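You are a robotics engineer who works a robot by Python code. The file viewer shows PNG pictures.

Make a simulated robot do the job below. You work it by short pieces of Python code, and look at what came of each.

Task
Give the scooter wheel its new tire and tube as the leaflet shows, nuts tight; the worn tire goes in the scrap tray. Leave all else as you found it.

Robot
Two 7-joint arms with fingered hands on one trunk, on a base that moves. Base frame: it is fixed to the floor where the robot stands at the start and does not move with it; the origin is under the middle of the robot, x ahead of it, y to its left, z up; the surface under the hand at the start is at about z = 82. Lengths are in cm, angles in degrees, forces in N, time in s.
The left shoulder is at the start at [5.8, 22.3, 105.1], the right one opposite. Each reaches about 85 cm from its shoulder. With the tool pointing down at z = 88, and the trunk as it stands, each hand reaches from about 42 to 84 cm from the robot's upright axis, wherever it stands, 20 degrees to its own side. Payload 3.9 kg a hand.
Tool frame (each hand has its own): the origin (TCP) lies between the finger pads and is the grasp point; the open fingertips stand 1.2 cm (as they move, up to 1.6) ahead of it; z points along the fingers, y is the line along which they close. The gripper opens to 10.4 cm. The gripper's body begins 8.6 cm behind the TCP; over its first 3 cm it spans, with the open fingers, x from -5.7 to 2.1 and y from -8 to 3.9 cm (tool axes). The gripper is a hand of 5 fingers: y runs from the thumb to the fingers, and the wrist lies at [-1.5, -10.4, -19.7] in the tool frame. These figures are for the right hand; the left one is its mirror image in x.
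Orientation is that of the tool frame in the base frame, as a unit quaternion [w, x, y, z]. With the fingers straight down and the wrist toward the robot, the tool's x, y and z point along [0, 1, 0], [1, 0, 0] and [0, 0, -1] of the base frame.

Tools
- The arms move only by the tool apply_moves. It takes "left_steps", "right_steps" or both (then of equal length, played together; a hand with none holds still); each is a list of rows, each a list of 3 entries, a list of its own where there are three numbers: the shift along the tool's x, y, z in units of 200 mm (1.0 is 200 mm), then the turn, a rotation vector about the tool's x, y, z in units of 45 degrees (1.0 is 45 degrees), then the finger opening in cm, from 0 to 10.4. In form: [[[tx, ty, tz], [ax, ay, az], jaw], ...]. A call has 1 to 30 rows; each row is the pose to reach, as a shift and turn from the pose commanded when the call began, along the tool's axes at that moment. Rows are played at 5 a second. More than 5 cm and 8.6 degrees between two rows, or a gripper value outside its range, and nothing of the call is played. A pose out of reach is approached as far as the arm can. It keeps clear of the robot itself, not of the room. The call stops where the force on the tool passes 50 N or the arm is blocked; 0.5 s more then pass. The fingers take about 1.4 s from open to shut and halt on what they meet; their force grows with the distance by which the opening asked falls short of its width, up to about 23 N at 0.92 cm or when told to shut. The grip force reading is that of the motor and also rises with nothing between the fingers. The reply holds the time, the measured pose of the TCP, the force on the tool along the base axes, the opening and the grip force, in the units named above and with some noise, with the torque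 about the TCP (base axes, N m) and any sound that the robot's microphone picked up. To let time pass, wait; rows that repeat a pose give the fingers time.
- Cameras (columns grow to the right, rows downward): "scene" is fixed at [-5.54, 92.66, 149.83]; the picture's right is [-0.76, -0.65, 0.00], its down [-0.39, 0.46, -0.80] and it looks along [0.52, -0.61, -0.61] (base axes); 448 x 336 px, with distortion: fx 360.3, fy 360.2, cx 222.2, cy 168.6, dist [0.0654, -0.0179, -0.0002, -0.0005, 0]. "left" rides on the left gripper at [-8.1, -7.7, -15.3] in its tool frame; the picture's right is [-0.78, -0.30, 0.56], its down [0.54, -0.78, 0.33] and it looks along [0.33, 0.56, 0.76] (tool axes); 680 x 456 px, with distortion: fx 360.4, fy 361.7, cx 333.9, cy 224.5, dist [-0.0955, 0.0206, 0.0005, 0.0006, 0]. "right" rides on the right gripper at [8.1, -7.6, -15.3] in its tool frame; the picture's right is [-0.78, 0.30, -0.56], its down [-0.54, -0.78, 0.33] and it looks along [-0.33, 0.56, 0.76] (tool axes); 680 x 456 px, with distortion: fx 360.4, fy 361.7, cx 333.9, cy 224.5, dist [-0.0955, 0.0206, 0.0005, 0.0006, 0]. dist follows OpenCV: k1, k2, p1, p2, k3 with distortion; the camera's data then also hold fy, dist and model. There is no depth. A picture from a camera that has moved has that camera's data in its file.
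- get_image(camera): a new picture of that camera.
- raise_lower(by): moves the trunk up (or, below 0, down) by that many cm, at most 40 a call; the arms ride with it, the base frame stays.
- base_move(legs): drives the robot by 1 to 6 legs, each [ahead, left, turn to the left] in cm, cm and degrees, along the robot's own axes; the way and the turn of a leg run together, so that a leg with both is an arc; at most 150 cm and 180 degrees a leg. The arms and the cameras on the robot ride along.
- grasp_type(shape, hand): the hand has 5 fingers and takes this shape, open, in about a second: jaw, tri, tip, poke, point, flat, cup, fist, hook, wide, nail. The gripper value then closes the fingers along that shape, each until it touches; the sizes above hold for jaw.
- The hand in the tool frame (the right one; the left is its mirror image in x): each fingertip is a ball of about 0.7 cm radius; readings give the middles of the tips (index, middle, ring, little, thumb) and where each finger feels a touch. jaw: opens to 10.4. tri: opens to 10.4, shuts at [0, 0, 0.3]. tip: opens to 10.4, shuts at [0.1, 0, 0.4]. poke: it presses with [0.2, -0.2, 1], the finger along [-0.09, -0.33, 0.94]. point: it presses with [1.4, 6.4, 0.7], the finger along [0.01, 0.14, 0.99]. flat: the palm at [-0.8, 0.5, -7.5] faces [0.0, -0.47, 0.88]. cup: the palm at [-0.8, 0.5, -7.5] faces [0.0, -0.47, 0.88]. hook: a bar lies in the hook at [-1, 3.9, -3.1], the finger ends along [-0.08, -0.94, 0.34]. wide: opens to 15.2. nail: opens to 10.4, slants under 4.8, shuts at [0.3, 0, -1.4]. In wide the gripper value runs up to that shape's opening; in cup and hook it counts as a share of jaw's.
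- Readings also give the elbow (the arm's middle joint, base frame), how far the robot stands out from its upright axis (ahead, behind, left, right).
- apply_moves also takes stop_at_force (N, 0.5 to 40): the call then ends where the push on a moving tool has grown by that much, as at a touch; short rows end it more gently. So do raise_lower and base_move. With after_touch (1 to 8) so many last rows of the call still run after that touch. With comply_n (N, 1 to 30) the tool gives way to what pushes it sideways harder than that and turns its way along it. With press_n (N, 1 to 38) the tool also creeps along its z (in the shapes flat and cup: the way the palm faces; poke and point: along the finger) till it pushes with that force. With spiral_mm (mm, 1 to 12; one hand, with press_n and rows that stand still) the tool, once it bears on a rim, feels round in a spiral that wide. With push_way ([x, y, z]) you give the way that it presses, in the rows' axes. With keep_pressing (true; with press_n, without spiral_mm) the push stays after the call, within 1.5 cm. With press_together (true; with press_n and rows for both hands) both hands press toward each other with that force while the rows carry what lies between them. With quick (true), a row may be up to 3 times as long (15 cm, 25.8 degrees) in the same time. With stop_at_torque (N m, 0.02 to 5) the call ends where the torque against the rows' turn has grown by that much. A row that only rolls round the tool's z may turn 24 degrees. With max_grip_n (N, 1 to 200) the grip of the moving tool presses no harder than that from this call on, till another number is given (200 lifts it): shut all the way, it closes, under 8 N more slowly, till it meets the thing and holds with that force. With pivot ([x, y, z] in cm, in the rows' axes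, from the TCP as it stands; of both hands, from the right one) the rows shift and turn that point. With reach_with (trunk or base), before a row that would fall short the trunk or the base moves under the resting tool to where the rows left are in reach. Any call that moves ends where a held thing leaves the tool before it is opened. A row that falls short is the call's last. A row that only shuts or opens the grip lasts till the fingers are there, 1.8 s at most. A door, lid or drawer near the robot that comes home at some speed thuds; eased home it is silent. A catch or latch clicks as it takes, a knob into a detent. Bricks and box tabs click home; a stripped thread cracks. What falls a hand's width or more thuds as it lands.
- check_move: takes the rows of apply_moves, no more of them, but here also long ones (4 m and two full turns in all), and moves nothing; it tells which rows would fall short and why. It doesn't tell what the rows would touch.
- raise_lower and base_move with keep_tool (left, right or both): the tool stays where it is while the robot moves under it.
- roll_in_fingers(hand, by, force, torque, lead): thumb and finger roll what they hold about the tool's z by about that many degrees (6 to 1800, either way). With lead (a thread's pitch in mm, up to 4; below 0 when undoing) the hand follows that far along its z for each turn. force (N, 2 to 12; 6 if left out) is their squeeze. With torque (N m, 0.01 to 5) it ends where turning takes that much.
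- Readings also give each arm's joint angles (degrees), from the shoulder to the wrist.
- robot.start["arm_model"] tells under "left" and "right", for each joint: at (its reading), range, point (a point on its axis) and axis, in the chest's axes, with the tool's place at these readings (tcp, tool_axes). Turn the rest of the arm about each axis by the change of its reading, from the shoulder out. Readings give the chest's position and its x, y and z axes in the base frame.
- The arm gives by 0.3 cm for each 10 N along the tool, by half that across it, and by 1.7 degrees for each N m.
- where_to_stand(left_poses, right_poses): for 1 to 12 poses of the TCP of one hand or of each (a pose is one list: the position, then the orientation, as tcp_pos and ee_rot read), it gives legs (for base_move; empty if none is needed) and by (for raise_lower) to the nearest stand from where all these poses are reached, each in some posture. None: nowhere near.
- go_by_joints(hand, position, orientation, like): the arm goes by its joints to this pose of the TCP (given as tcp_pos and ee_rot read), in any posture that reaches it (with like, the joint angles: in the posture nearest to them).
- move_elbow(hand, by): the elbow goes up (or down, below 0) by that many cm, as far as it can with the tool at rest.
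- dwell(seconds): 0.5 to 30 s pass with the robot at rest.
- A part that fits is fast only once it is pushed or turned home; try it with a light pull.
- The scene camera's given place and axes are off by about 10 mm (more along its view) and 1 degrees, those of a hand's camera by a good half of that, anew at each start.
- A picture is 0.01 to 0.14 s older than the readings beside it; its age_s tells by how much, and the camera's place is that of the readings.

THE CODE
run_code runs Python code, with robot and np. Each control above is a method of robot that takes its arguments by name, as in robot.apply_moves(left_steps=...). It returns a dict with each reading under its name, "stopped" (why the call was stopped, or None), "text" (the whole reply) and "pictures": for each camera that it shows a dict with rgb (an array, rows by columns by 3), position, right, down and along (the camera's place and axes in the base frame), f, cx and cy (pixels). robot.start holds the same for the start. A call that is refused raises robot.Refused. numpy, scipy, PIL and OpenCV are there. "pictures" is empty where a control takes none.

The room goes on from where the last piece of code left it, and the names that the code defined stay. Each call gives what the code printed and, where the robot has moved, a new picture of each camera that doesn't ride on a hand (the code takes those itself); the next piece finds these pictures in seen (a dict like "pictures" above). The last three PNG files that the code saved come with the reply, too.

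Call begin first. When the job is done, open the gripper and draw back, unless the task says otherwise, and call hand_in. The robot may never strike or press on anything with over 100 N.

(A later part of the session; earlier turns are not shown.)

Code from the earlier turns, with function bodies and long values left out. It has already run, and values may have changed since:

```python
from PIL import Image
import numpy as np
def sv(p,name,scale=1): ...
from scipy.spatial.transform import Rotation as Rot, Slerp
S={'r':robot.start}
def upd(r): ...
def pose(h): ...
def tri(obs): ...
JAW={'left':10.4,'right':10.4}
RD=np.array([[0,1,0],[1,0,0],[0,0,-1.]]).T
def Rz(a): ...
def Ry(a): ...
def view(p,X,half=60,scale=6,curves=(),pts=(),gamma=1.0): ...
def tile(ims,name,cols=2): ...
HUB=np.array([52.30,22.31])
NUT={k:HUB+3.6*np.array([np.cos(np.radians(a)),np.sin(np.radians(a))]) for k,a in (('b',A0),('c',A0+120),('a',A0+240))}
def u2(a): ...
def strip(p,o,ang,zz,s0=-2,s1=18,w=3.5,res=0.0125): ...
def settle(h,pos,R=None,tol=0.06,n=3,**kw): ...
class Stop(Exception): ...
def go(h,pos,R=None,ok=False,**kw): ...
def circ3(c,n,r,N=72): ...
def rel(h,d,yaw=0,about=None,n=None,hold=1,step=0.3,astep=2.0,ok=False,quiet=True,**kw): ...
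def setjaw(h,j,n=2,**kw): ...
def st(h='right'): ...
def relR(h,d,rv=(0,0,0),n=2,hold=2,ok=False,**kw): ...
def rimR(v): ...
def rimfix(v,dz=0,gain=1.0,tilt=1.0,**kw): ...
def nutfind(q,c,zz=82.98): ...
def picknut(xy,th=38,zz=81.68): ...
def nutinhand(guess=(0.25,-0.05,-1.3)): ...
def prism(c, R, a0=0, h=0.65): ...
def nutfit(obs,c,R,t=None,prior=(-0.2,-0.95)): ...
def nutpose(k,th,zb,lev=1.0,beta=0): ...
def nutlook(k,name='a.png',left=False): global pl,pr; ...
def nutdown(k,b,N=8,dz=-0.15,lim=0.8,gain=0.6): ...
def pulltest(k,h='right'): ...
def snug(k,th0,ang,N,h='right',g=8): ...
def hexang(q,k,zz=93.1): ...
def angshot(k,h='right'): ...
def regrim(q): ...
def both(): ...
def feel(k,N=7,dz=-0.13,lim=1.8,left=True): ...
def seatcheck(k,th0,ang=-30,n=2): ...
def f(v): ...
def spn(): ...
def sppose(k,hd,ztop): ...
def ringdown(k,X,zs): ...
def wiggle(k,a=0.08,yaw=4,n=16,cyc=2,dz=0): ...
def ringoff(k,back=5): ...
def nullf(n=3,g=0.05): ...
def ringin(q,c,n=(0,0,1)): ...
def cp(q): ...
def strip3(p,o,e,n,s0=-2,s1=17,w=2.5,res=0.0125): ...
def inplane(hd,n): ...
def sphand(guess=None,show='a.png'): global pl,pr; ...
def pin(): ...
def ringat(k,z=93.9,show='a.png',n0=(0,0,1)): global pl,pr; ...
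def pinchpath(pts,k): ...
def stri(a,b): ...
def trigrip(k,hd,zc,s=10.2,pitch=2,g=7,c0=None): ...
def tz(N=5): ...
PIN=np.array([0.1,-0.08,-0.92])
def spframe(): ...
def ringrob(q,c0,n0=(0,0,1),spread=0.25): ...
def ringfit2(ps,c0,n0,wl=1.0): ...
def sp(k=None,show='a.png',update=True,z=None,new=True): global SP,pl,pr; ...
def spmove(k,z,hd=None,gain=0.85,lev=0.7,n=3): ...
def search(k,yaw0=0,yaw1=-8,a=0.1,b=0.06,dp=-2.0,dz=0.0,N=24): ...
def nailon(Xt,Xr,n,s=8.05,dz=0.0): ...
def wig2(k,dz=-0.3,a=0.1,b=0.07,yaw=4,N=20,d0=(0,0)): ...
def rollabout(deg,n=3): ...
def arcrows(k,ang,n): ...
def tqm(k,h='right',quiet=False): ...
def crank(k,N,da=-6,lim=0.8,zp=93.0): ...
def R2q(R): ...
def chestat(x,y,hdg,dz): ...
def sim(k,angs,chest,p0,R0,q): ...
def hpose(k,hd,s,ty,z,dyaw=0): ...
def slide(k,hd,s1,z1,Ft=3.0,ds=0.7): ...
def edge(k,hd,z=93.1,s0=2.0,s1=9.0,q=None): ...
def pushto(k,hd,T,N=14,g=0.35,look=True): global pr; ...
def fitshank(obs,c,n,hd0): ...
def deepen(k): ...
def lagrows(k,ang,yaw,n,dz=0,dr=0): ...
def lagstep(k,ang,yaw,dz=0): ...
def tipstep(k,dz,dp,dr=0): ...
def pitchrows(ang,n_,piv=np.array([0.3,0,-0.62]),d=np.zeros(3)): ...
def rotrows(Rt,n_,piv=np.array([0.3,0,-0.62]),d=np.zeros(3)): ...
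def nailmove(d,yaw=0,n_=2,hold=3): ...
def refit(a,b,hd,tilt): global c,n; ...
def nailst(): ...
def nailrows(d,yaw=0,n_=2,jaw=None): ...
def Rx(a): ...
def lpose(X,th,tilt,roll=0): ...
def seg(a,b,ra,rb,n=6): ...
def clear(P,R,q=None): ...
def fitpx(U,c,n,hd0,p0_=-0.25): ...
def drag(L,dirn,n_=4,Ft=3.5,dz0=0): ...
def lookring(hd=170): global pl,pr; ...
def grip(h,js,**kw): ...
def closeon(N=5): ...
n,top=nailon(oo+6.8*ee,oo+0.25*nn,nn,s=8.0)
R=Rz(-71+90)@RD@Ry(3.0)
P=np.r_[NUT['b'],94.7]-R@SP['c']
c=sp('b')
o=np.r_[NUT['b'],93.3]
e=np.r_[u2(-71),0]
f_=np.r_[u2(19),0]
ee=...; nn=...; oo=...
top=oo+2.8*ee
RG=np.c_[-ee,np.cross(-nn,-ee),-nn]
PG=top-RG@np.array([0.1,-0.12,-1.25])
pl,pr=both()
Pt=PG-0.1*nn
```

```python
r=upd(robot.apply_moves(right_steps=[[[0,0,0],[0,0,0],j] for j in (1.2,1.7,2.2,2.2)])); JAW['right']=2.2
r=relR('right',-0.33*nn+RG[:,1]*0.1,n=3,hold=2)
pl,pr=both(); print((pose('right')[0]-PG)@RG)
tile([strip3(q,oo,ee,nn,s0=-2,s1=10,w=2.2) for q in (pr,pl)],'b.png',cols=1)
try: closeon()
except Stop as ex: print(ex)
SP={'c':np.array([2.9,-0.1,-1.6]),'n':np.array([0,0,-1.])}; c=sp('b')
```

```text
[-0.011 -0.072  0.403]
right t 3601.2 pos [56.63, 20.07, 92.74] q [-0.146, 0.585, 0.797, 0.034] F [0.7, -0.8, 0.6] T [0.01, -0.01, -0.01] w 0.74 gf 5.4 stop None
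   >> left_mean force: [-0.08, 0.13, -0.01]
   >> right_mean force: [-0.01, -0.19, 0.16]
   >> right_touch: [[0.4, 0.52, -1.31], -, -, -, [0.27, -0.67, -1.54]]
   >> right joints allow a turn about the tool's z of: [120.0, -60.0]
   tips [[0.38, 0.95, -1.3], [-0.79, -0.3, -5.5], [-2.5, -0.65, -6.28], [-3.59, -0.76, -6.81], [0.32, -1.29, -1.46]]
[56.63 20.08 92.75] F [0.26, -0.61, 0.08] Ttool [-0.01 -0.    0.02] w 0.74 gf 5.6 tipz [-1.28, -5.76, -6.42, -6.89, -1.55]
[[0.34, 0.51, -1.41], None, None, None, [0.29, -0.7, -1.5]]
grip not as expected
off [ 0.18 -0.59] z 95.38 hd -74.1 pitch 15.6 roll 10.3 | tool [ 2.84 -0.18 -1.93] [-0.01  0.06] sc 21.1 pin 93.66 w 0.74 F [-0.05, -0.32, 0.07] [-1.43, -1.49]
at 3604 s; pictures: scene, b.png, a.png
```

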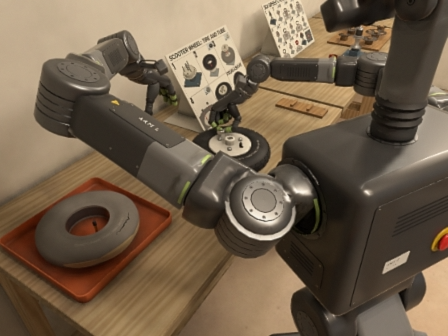

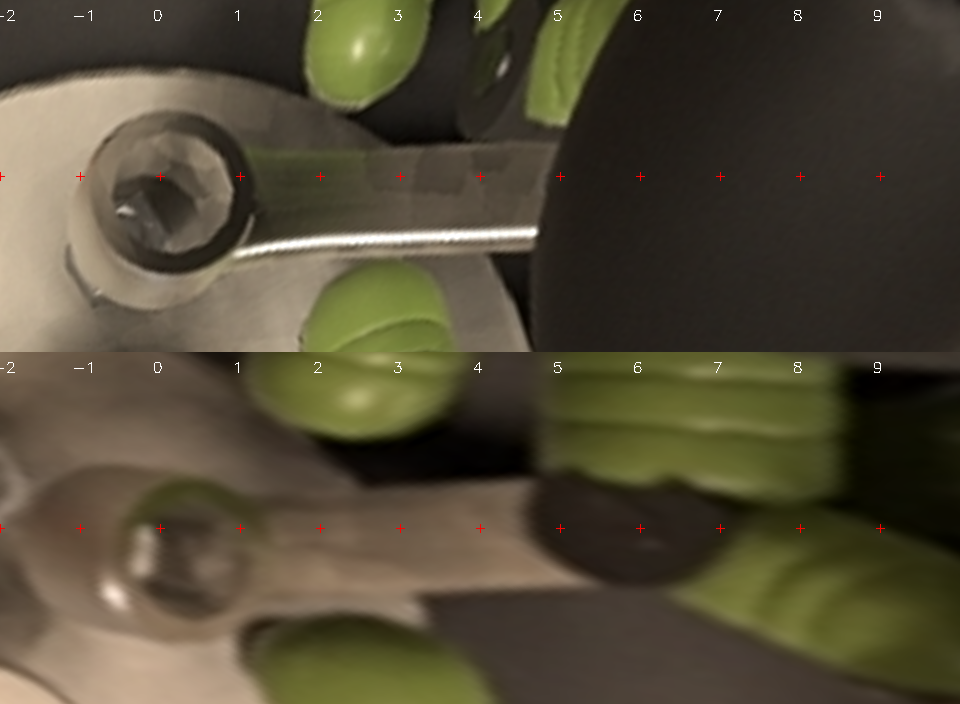

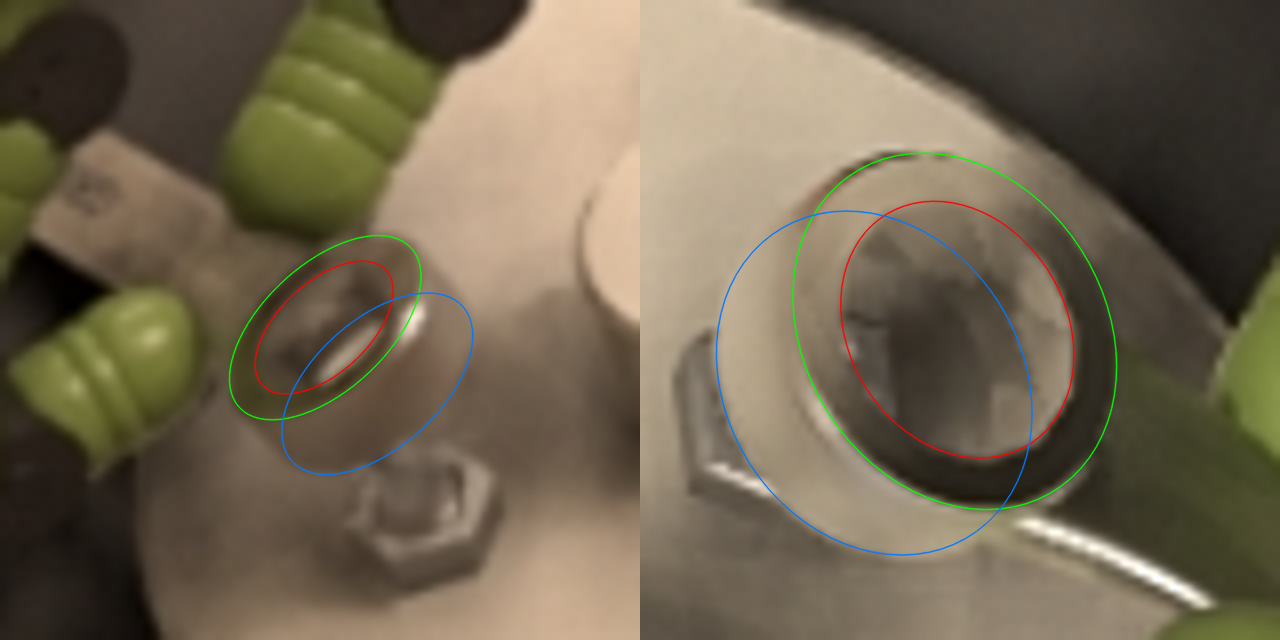

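```python
PIN0=PIN.copy(); PINP=np.array([0.33,-0.1,-1.45])
def steer(k,ztop,hd,pitch,roll=0,off=(0,0),step=0.2,**kw):
    """put the ring's top centre (2.55 ahead of the pinch, 0.5 above the shank's middle) over the nut"""
    R=Rot.from_rotvec(np.r_[u2(hd),0]*np.radians(roll)).as_matrix()@Rz(hd+90)@RD@Ry(pitch)
    P=np.r_[NUT[k]+np.array(off),ztop]-R@SP['c']
    return go('right',P,R,step=step,astep=1.5,quiet=True,hold=2,**kw)
steer('b',94.55,-75,9,roll=2); c=sp('b')
```

```text
off [0.01 0.  ] z 94.69 hd -70.3 pitch 11.0 roll 1.1 | tool [ 2.92 -0.25 -2.01] [-0.04  0.07] sc 23.7 pin 93.19 w 0.77 F [0.09, 0.19, -0.05] [-1.45, -1.55]
at 3611 s; pictures: scene, a.png
```

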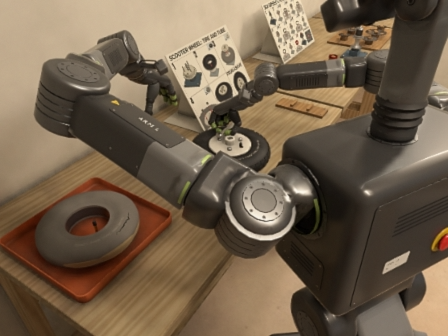

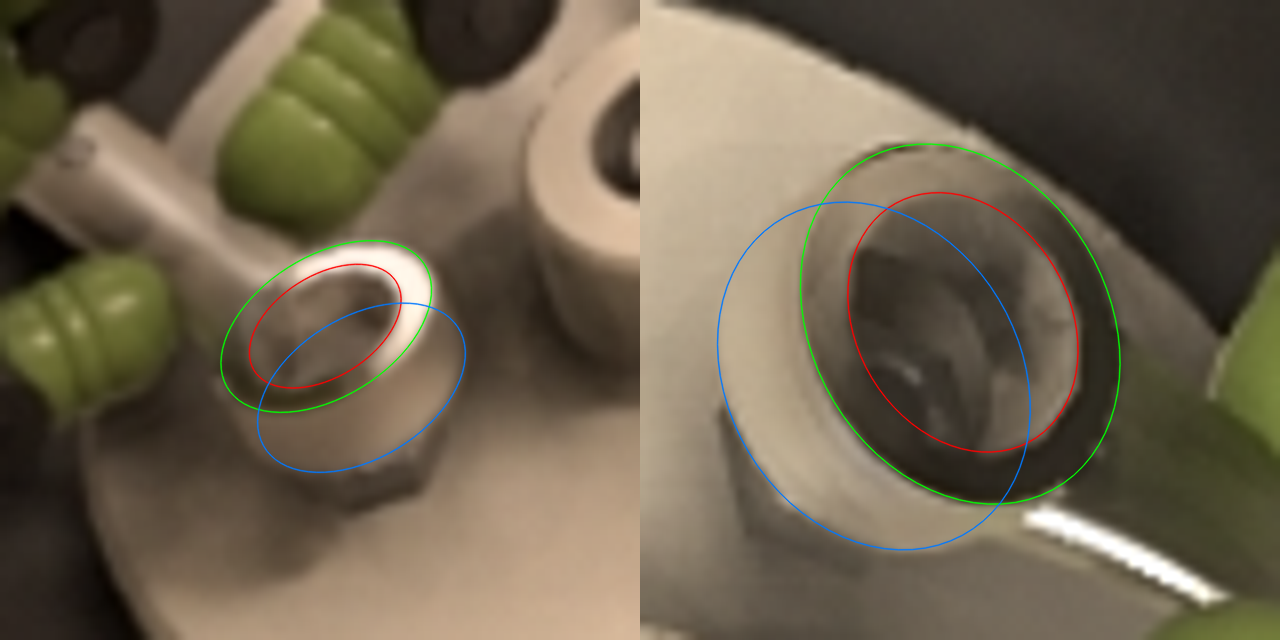

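```python
r=steer('b',93.85,-76,5,roll=2,off=0.06*u2(-75),step=0.12,stop_at_force=2.0,ok=True); r=upd(robot.dwell(seconds=0.5)); print(r['right_mean force'],S['r'].get('right_touch'))
c=sp('b')
tile([strip(q,NUT['b'],-75,93.0,s0=-2,s1=16,w=3) for q in (pr,pl)],'b.png',cols=1)
```

```text
[1.17, -0.11, 1.05] [[0.35, 0.39, -1.53], None, None, None, [0.31, -0.83, -1.65]]
off [-0.26 -0.35] z 93.71 hd -62.0 pitch 7.0 roll 3.9 | tool [ 2.73 -0.66 -1.88] [-0.02  0.13] sc 19.2 pin 92.54 w 0.33 F [0.75, -0.56, 0.95] [-1.48, -1.47]
at 3618 s; pictures: scene, a.png, b.png
```

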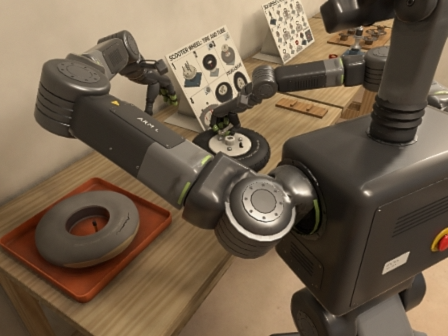

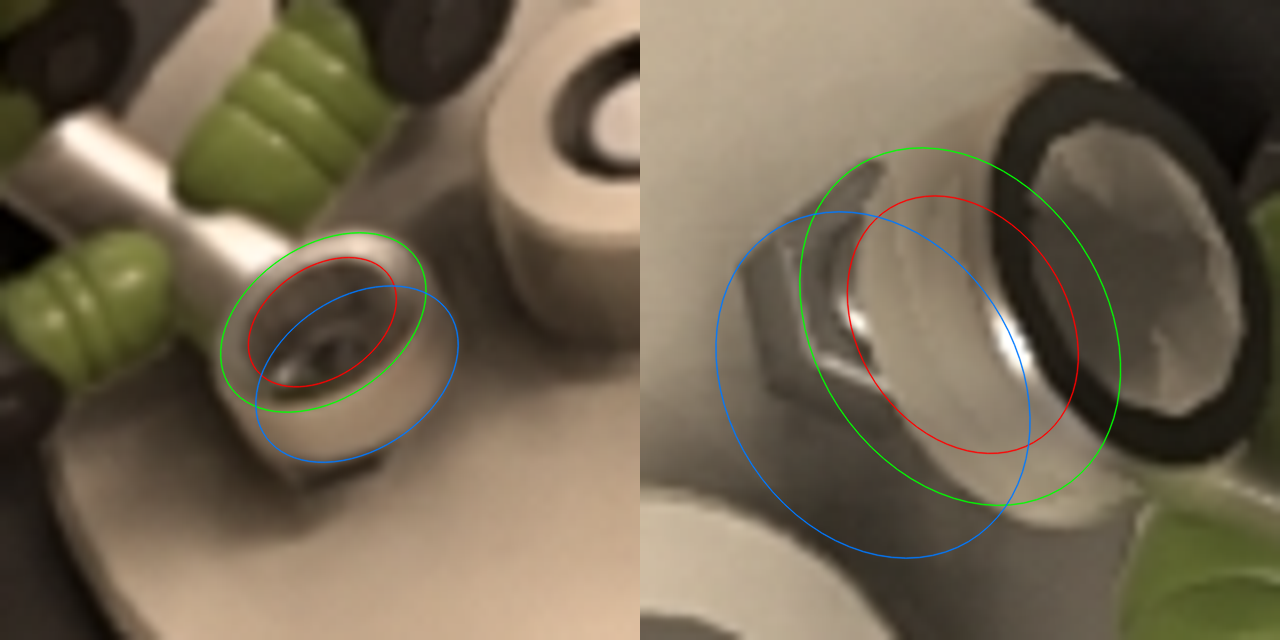

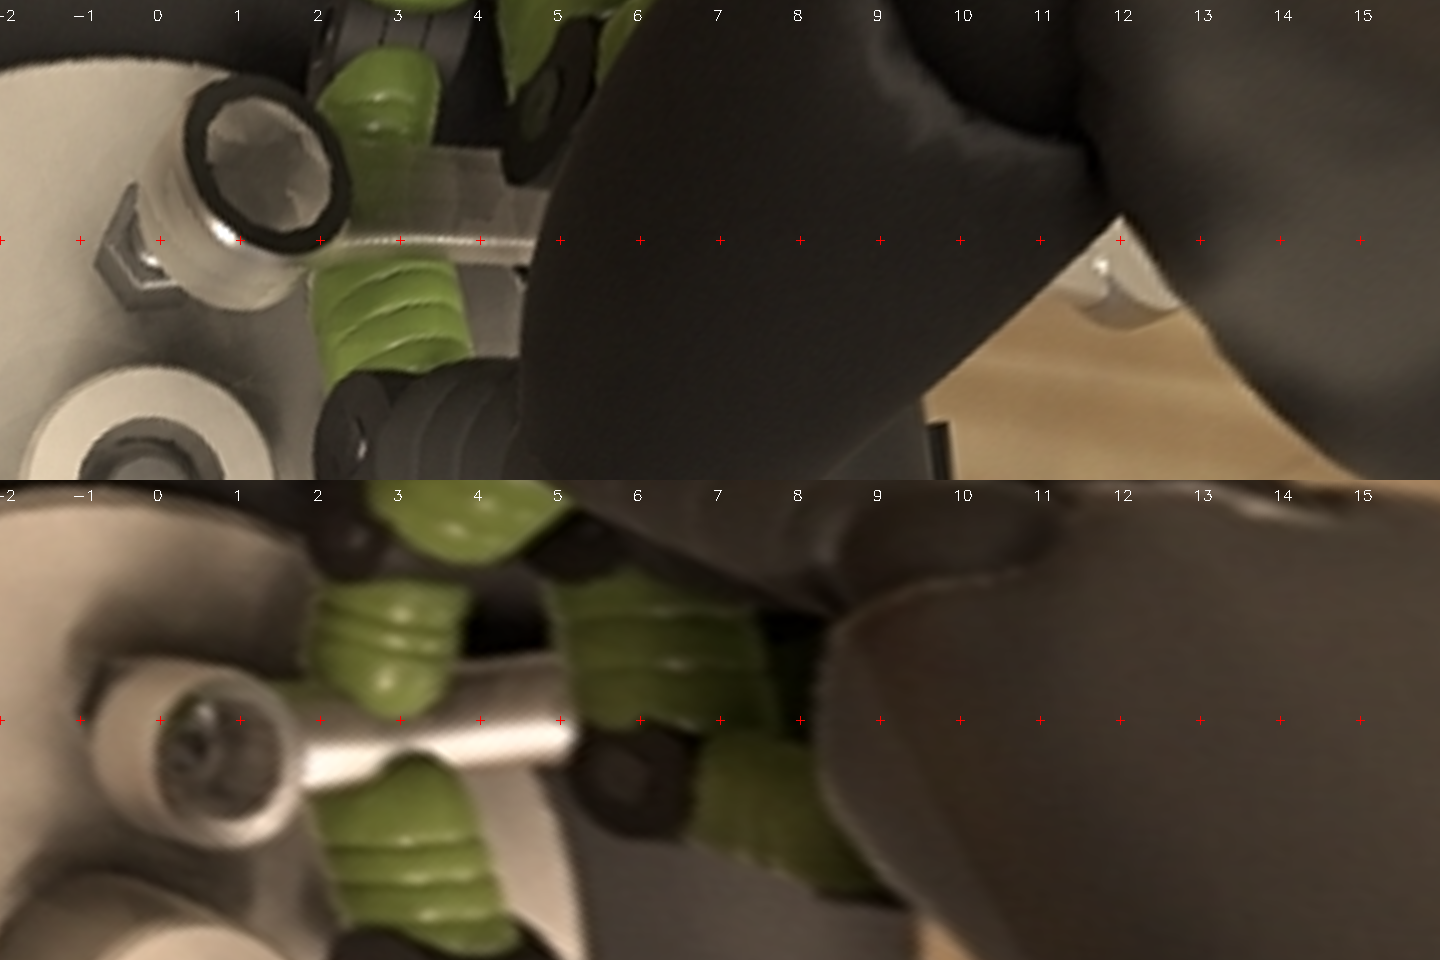

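```python
pl,pr=both()
X=np.r_[NUT['b'],93.5]
tile([view(pl,X,half=110,scale=4),view(pr,X,half=110,scale=4)],'a.png')
sv(pr,'b.png',2); sv(pl,'c.png',2)
st(); print(S['r'].get('right_touch'),pin(),PIN)
```

```text
[56.94 20.17 91.56] F [0.02, -0.48, -0.2] Ttool [-0.   -0.02 -0.  ] w 0.0 gf 4.7 tipz [-1.47, -5.76, -6.42, -6.93, -1.58]
None [56.824 20.16  92.482] [ 0.1  -0.08 -0.92]
at 3621 s; pictures: scene, a.png, b.png, c.png
```

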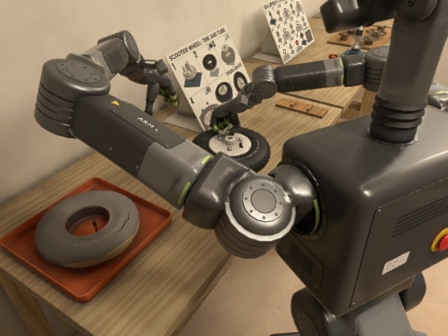

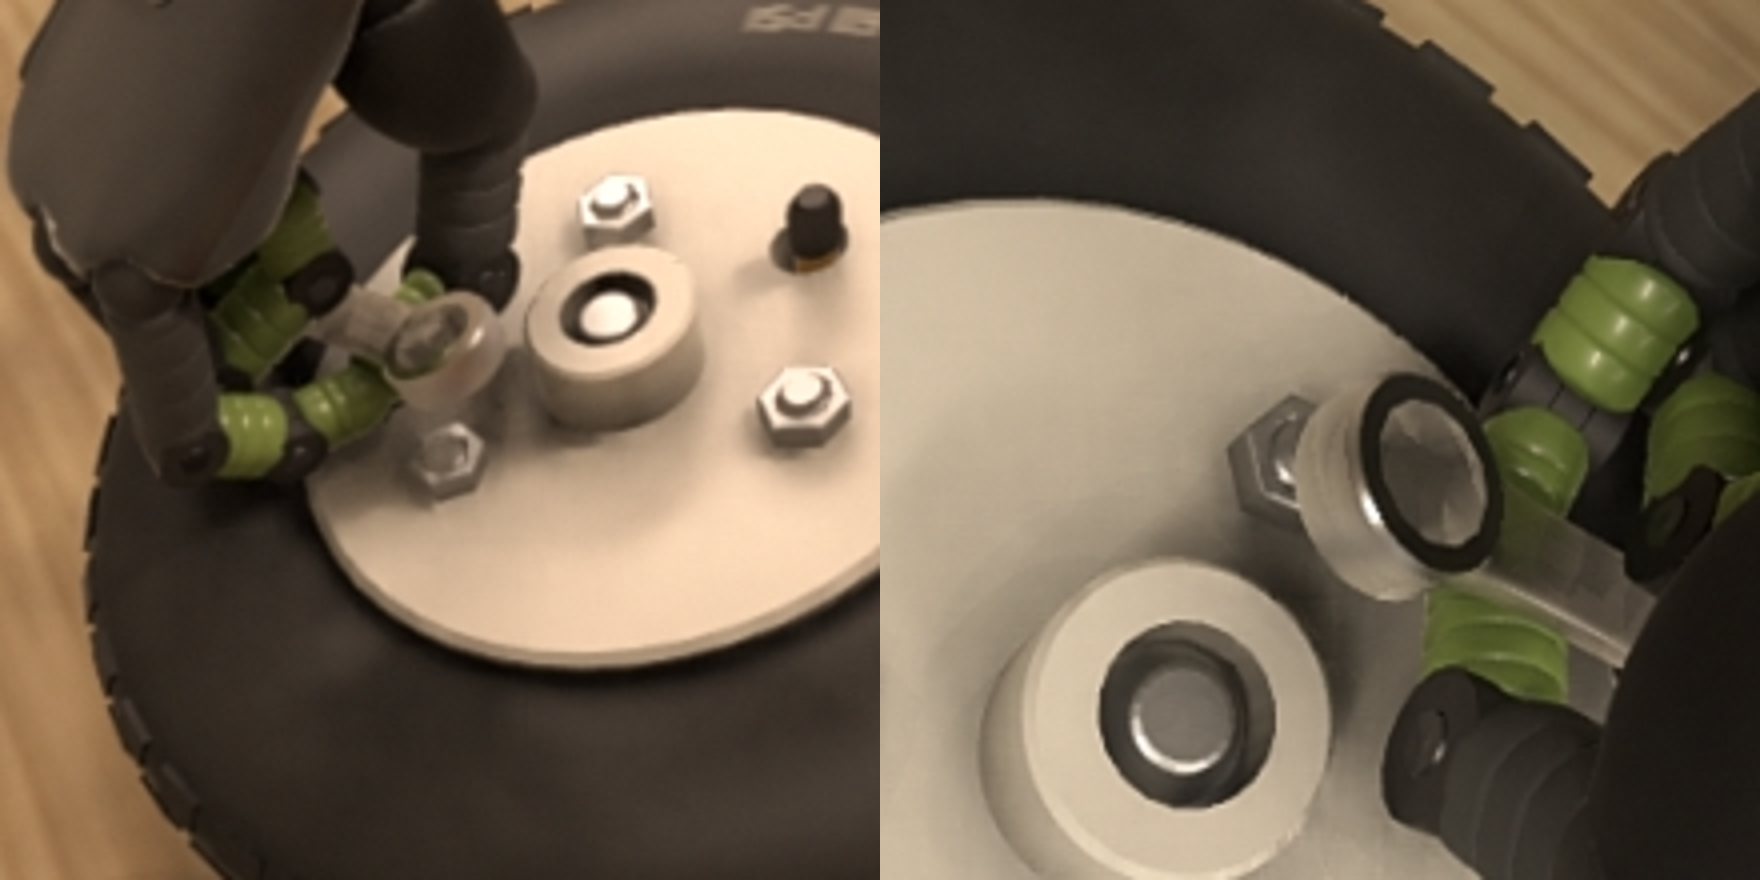

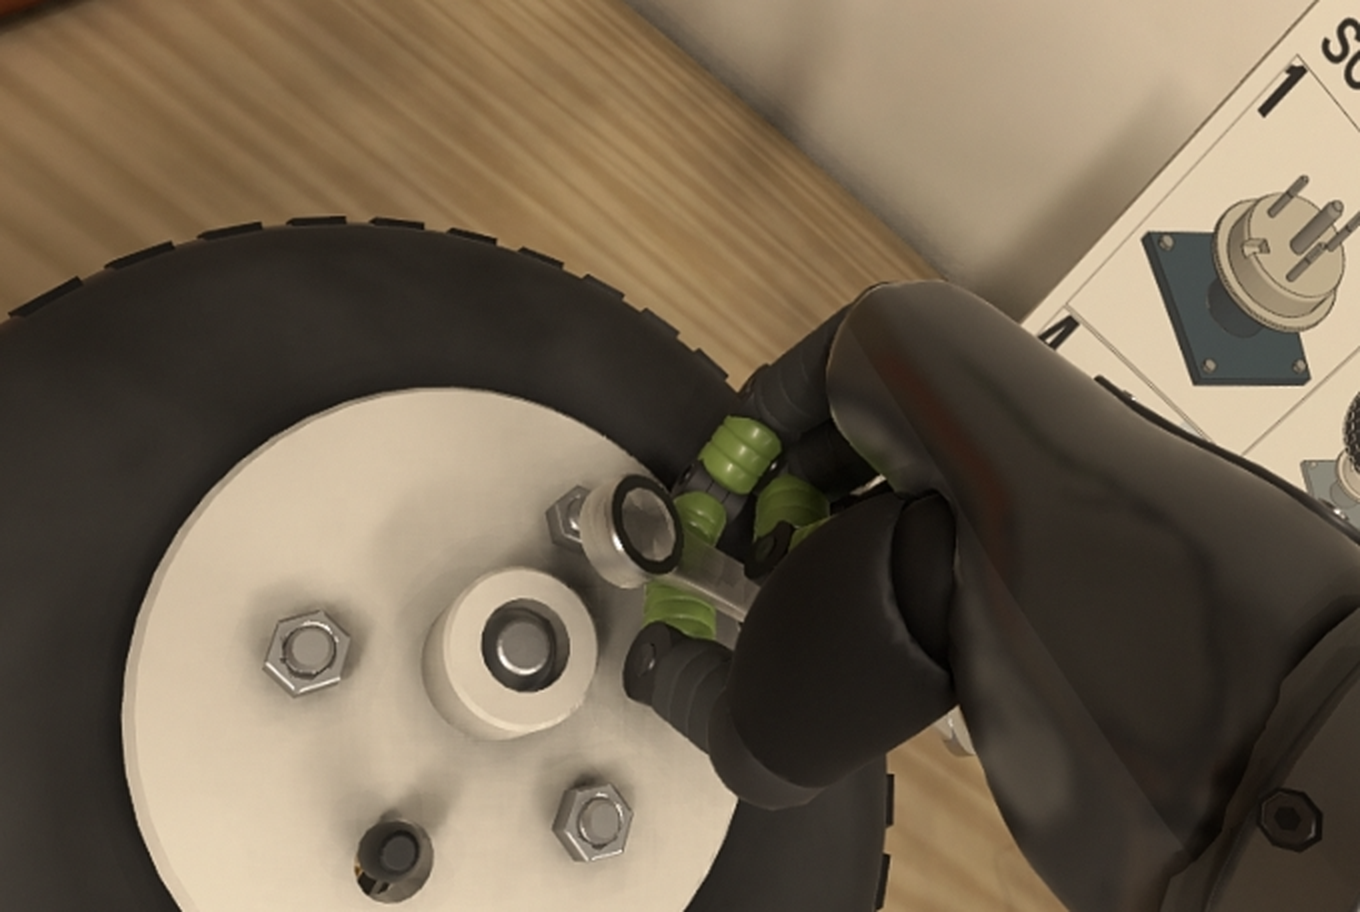

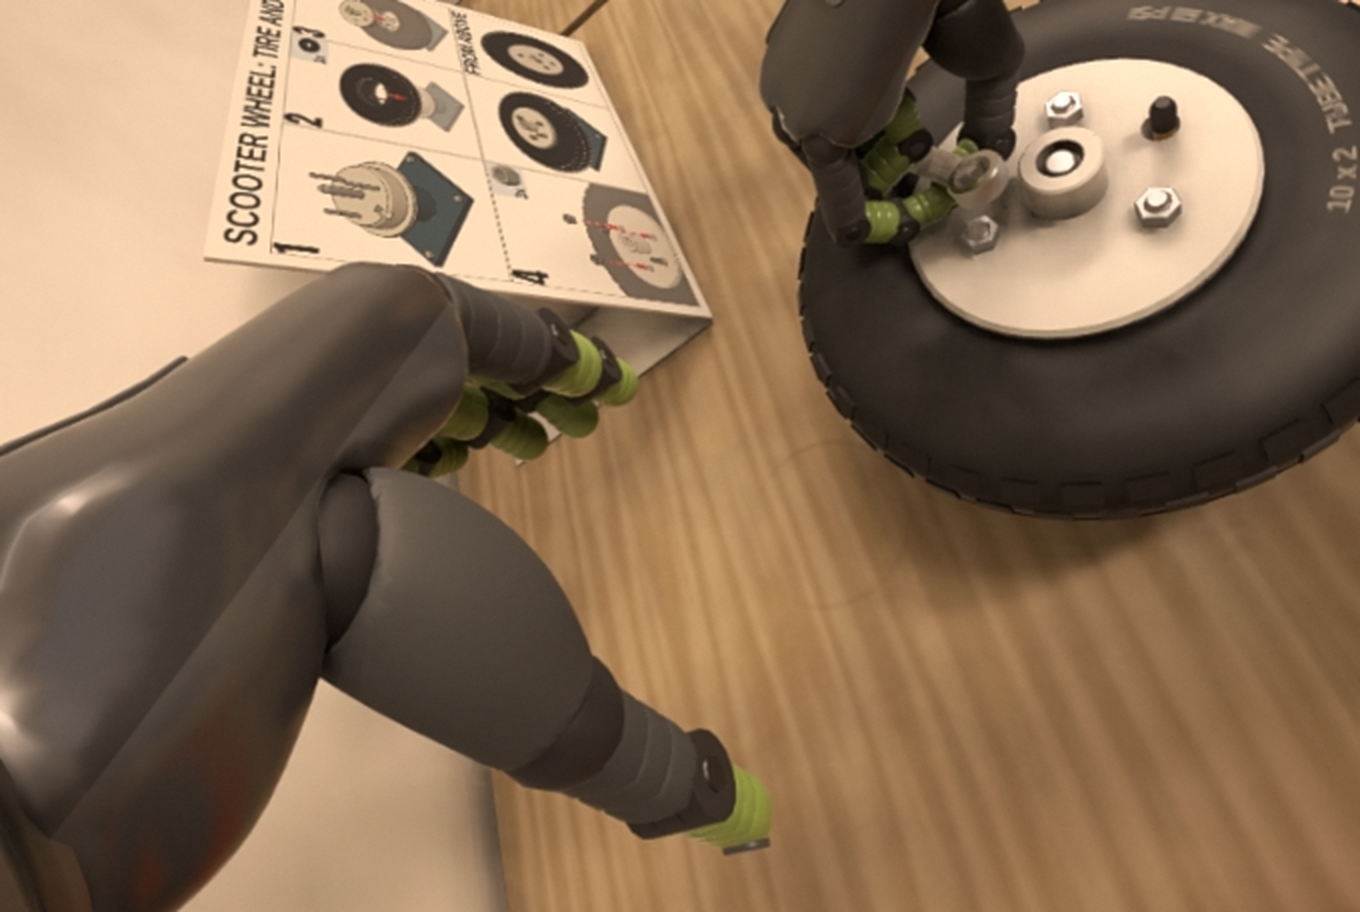

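```python
(pA,uA,vA,sA),(pB,uB,vB,sB)=S['tile'][0]
ul=(uA+432/4,vA+335/4); ur=(uB+(1430-880)/4,vB+470/4)
X,res=tri([(pl,*ul),(pr,*ur)]); print(X,res)
c,n,sc_=ringfit2([pl,pr],X,np.r_[np.tan(np.radians(18))*u2(-70),1]); print(c,n,sc_,np.degrees(np.arccos(n[2])),np.degrees(np.arctan2(n[1],n[0])))
tile([view(q,c,half=50,scale=8,curves=[circ3(c,n,0.735),circ3(c,n,1.02),circ3(c-0.9*n,n,1.02)]) for q in (pl,pr)],'a.png')
hd=-72; e=inplane(hd,n); o=c-0.28*n; f_=np.cross(n,e)
Image.fromarray(np.vstack([strip3(pr,o,e,n),strip3(pl,o,e,n)])).save('b.png')
print(S['r']['right_fingertips'])
```

```text
[55.241 22.003 95.424] [0.0, 0.0]
[55.242 21.99  95.467] [ 0.176 -0.263  0.949] 23.567141428699898 18.430834538453002 -56.225958354482096
[[0.49, 0.21, -1.47], [-0.79, -0.29, -5.76], [-2.46, -0.56, -6.42], [-3.6, -0.62, -6.93], [0.2, -0.66, -1.58]]
at 3621 s; pictures: a.png, b.png
```

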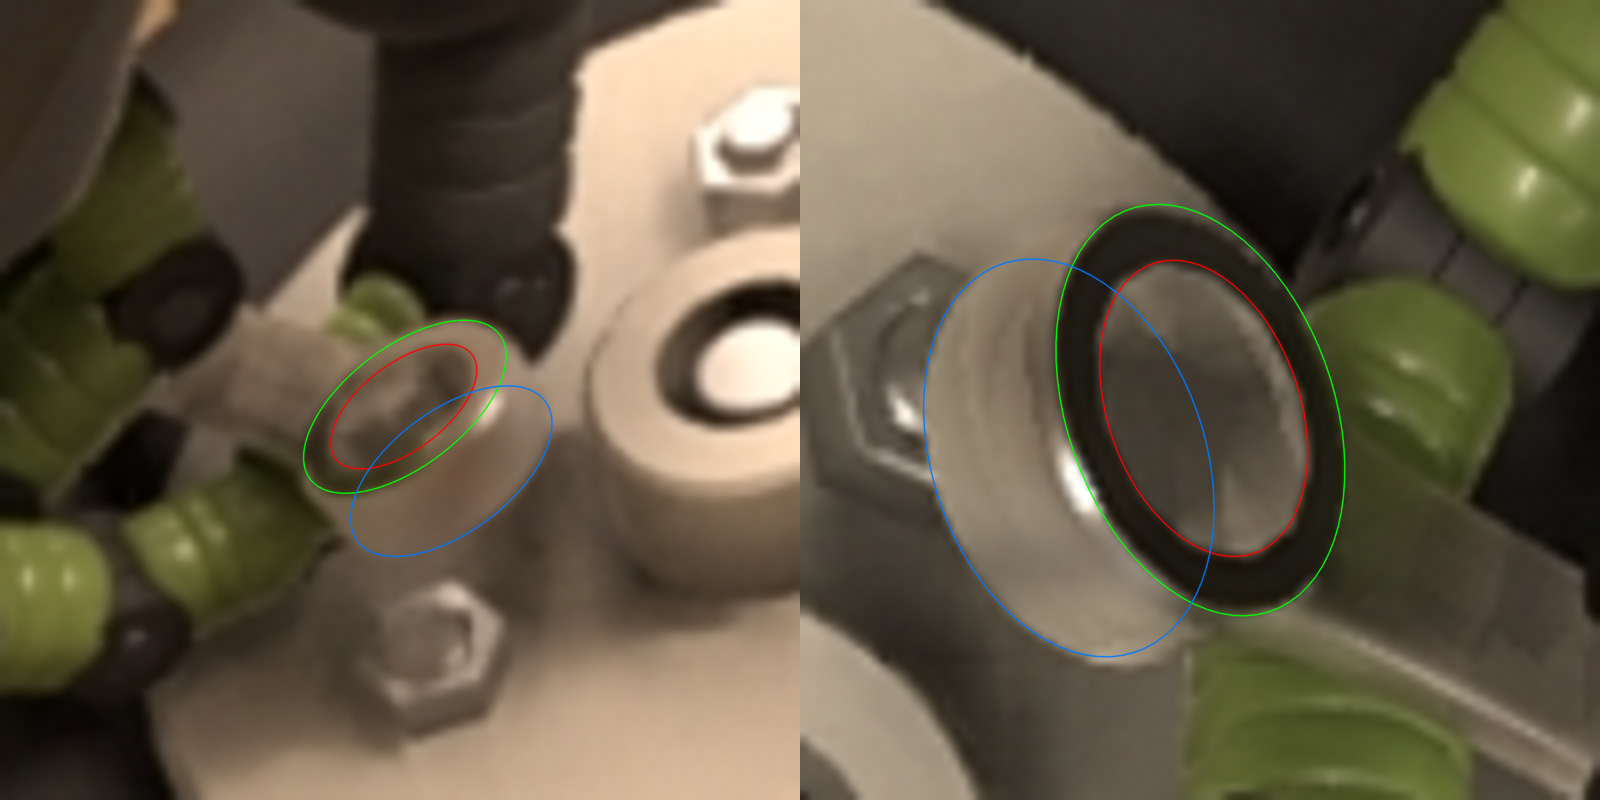

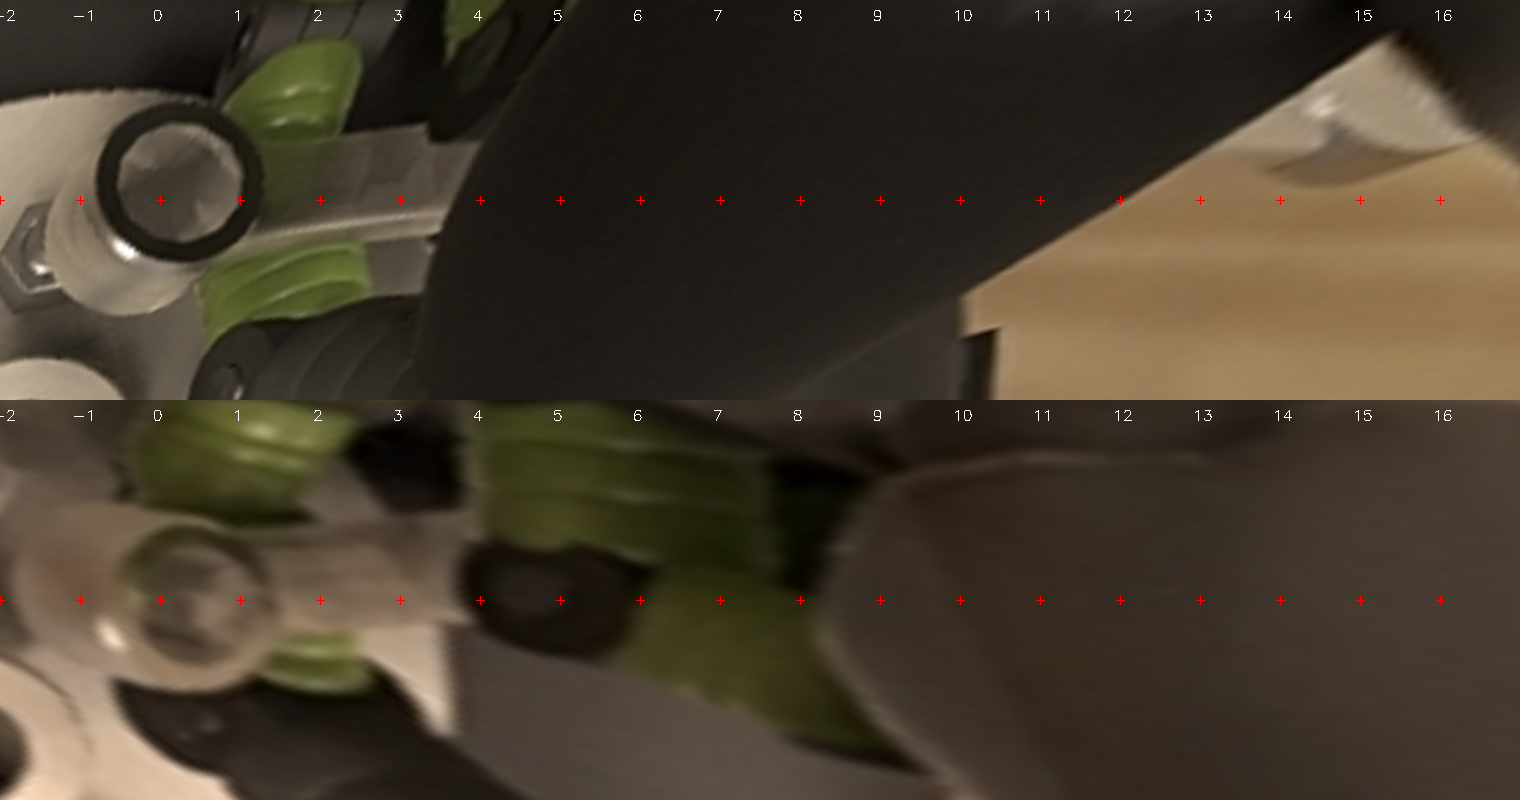

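```python
tp,tR=pr['tcp']; reg=pr.get('reg',np.zeros(3)); print(reg, pl.get('reg'))
for hd in (-66,-68):
    e=inplane(hd,n)
    print(hd,[ (tR.T@(c-0.5*n+s*e-tp-reg)).round(2) for s in (0,2,3,5,8)])
print(S['r']['robot x, y, heading'])
```

```text
[ 0.026 -0.015  0.   ] [-0.012 -0.097  0.   ]
-66 [array([ 2.65, -1.14, -3.26]), array([ 0.73, -0.84, -2.79]), array([-0.24, -0.69, -2.56]), array([-2.16, -0.39, -2.09]), array([-5.04,  0.05, -1.38])]
-68 [array([ 2.65, -1.14, -3.26]), array([ 0.71, -0.91, -2.8 ]), array([-0.25, -0.79, -2.57]), array([-2.18, -0.56, -2.1 ]), array([-5.08, -0.21, -1.41])]
[4.34, 42.88, -21.5]
at 3621 s; pictures: none, as the robot has not moved
```

```python
p0,R0=pose('right'); up=R0.T@np.array([0,0,1.])
rows=[[list(up*dz/20),[0,0,0],j] for dz,j in ((0,0.7),(0,1.1),(0.04,1.5),(0.1,1.9),(0.16,2.3),(0.22,2.6),(0.22,2.6),(0.22,2.6))]
JAW['right']=2.6
r=upd(robot.apply_moves(right_steps=rows)); print(r['stopped']); st(); print(r['right_fingertips'],r.get('right_touch'))
pl,pr=both()
c,n,sc_=ringfit2([pl,pr],c,n); print(c,n,sc_)
tile([view(q,c,half=90,scale=4,curves=[circ3(c,n,0.735),circ3(c,n,1.02),circ3(c-0.9*n,n,1.02)]) for q in (pl,pr)],'a.png')
tp,tR=pr['tcp']; reg=pr.get('reg',np.zeros(3)); e=inplane(-67,n)
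print([ (tR.T@(c-0.5*n+s*e-tp-reg)).round(2) for s in (0,2,3,5,8)])
```

```text
None
[56.91 20.22 91.82] F [0.21, -0.02, -0.08] Ttool [-0.01  0.02 -0.  ] w 2.64 gf 0.0 tipz [-1.48, -4.75, -5.59, -6.22, -1.51]
[[0.2, 2.03, -1.48], [-0.9, -0.37, -4.75], [-2.53, -0.73, -5.59], [-3.58, -0.76, -6.22], [0.27, -2.11, -1.51]] None
[54.948 21.763 95.434] [ 0.205 -0.245  0.948] 23.929003287992856
[array([ 2.38, -1.5 , -2.98]), array([ 0.45, -1.24, -2.53]), array([-0.51, -1.1 , -2.3 ]), array([-2.44, -0.84, -1.84]), array([-5.34, -0.44, -1.16])]
at 3628 s; pictures: scene, a.png
```

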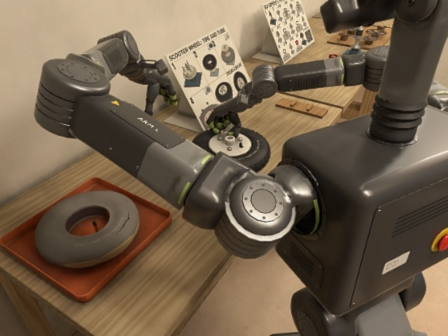

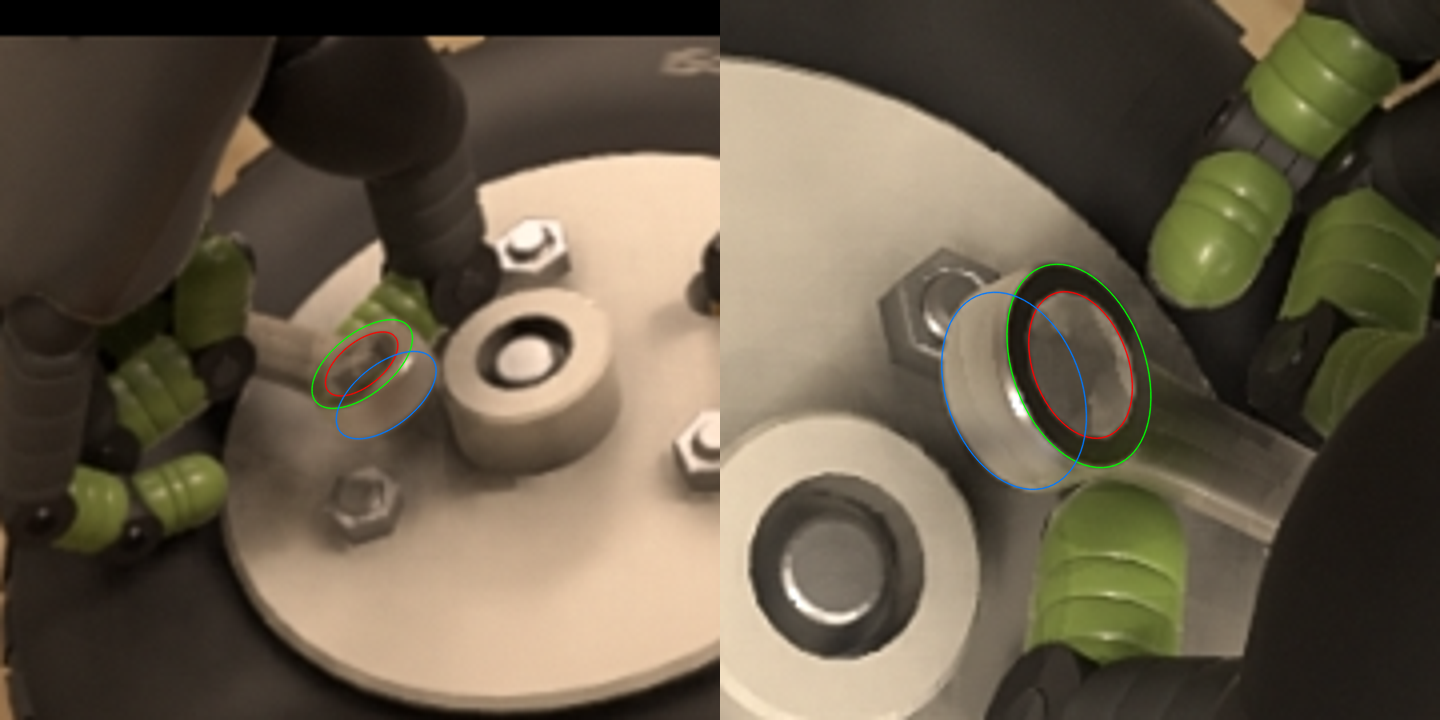

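```python
rel('right',np.r_[-1.05*u2(14),0.2],step=0.25,hold=2,stop_at_force=2); st(); print(S['r'].get('right_touch'))
rel('right',[0,0,3.2],step=0.4,hold=2,stop_at_force=2); st(); print(S['r'].get('right_touch'))
P,R=hpose('b',-68,7.0,0,97.0)
go('right',P,R,step=1,astep=3,quiet=True,hold=2)
pl,pr=both()
c,n,sc_=ringfit2([pl,pr],c,n); print(c,n,sc_)
tile([view(q,c,half=90,scale=4,curves=[circ3(c,n,0.735),circ3(c,n,1.02),circ3(c-0.9*n,n,1.02)]) for q in (pl,pr)],'a.png')
hd=-66; e=inplane(hd,n); o=c-0.28*n; f_=np.cross(n,e)
Image.fromarray(np.vstack([strip3(pr,o,e,n),strip3(pl,o,e,n)])).save('b.png')
```

```text
right t 3631.8 pos [56.29, 20.03, 92.05] q [-0.024, 0.613, 0.789, 0.041] F [0.9, 0.2, 1.9] T [-0.03, 0.08, 0.03] w 2.63 gf 0.1 stop stopped in row 5 (right hand): the force on the tool changed by as much as was asked; the commanded pose now lies on the row's line, as far along as the tool got
   >> right_touch: [-, -, -, -, [0.19, -4.7, -1.19]]
   >> right joints allow a turn about the tool's z of: [140.0, -90.0]
   >> stopped in row 5 (right hand): the force on the tool changed by as much as was asked; the commanded pose now lies on the row's line, as far along as the tool got
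Traceback (most recent call last):
  File "code351", line 1, in <module>
    rel('right',np.r_[-1.05*u2(14),0.2],step=0.25,hold=2,stop_at_force=2); st(); print(S['r'].get('right_touch'))
    ~~~^^^^^^^^^^^^^^^^^^^^^^^^^^^^^^^^^^^^^^^^^^^^^^^^^^^^^^^^^^^^^^^^^^
  File "code52", line 14, in rel
    if r['stopped'] and not ok: raise Stop(r['stopped'])
                                ^^^^^^^^^^^^^^^^^^^^^^^^
Stop: stopped in row 5 (right hand): the force on the tool changed by as much as was asked; the commanded pose now lies on the row's line, as far along as the tool got
at 3632 s; pictures: scene
```

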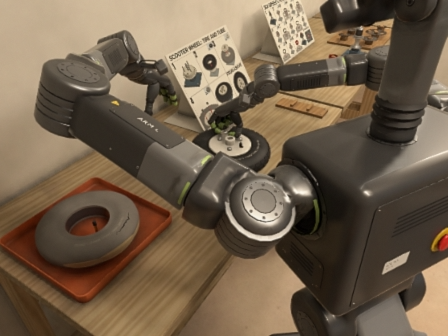

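```python
rel('right',[0,0,0.3],step=0.15,hold=1)
rel('right',np.r_[-0.35*u2(14),0.4],step=0.2,hold=1); st(); print(S['r'].get('right_touch'))
rel('right',[0,0,2.6],step=0.4,hold=2,stop_at_force=2); st(); print(S['r'].get('right_touch'))
P,R=hpose('b',-68,7.0,0,97.0)
go('right',P,R,step=1,astep=3,quiet=True,hold=2)
pl,pr=both()
c,n,sc_=ringfit2([pl,pr],c,n); print(c,n,sc_)
tile([view(q,c,half=90,scale=4,curves=[circ3(c,n,0.735),circ3(c,n,1.02),circ3(c-0.9*n,n,1.02)]) for q in (pl,pr)],'a.png')
hd=-66; e=inplane(hd,n); o=c-0.28*n; f_=np.cross(n,e)
Image.fromarray(np.vstack([strip3(pr,o,e,n),strip3(pl,o,e,n)])).save('b.png')
```

```text
[55.92 19.9  92.53] F [-0.6, -0.3, -0.6] Ttool [-0.01 -0.    0.01] w 2.68 gf 0.0 tipz [-1.48, -4.75, -5.59, -6.22, -1.51]
None
[55.92 20.03 95.22] F [-0.3, 0.21, -0.05] Ttool [-0.01  0.02 -0.  ] w 2.68 gf 0.1 tipz [-1.48, -4.75, -5.59, -6.22, -1.51]
None
[54.941 21.723 95.456] [ 0.216 -0.282  0.935] 22.774368386882603
at 3642 s; pictures: scene, a.png, b.png
```

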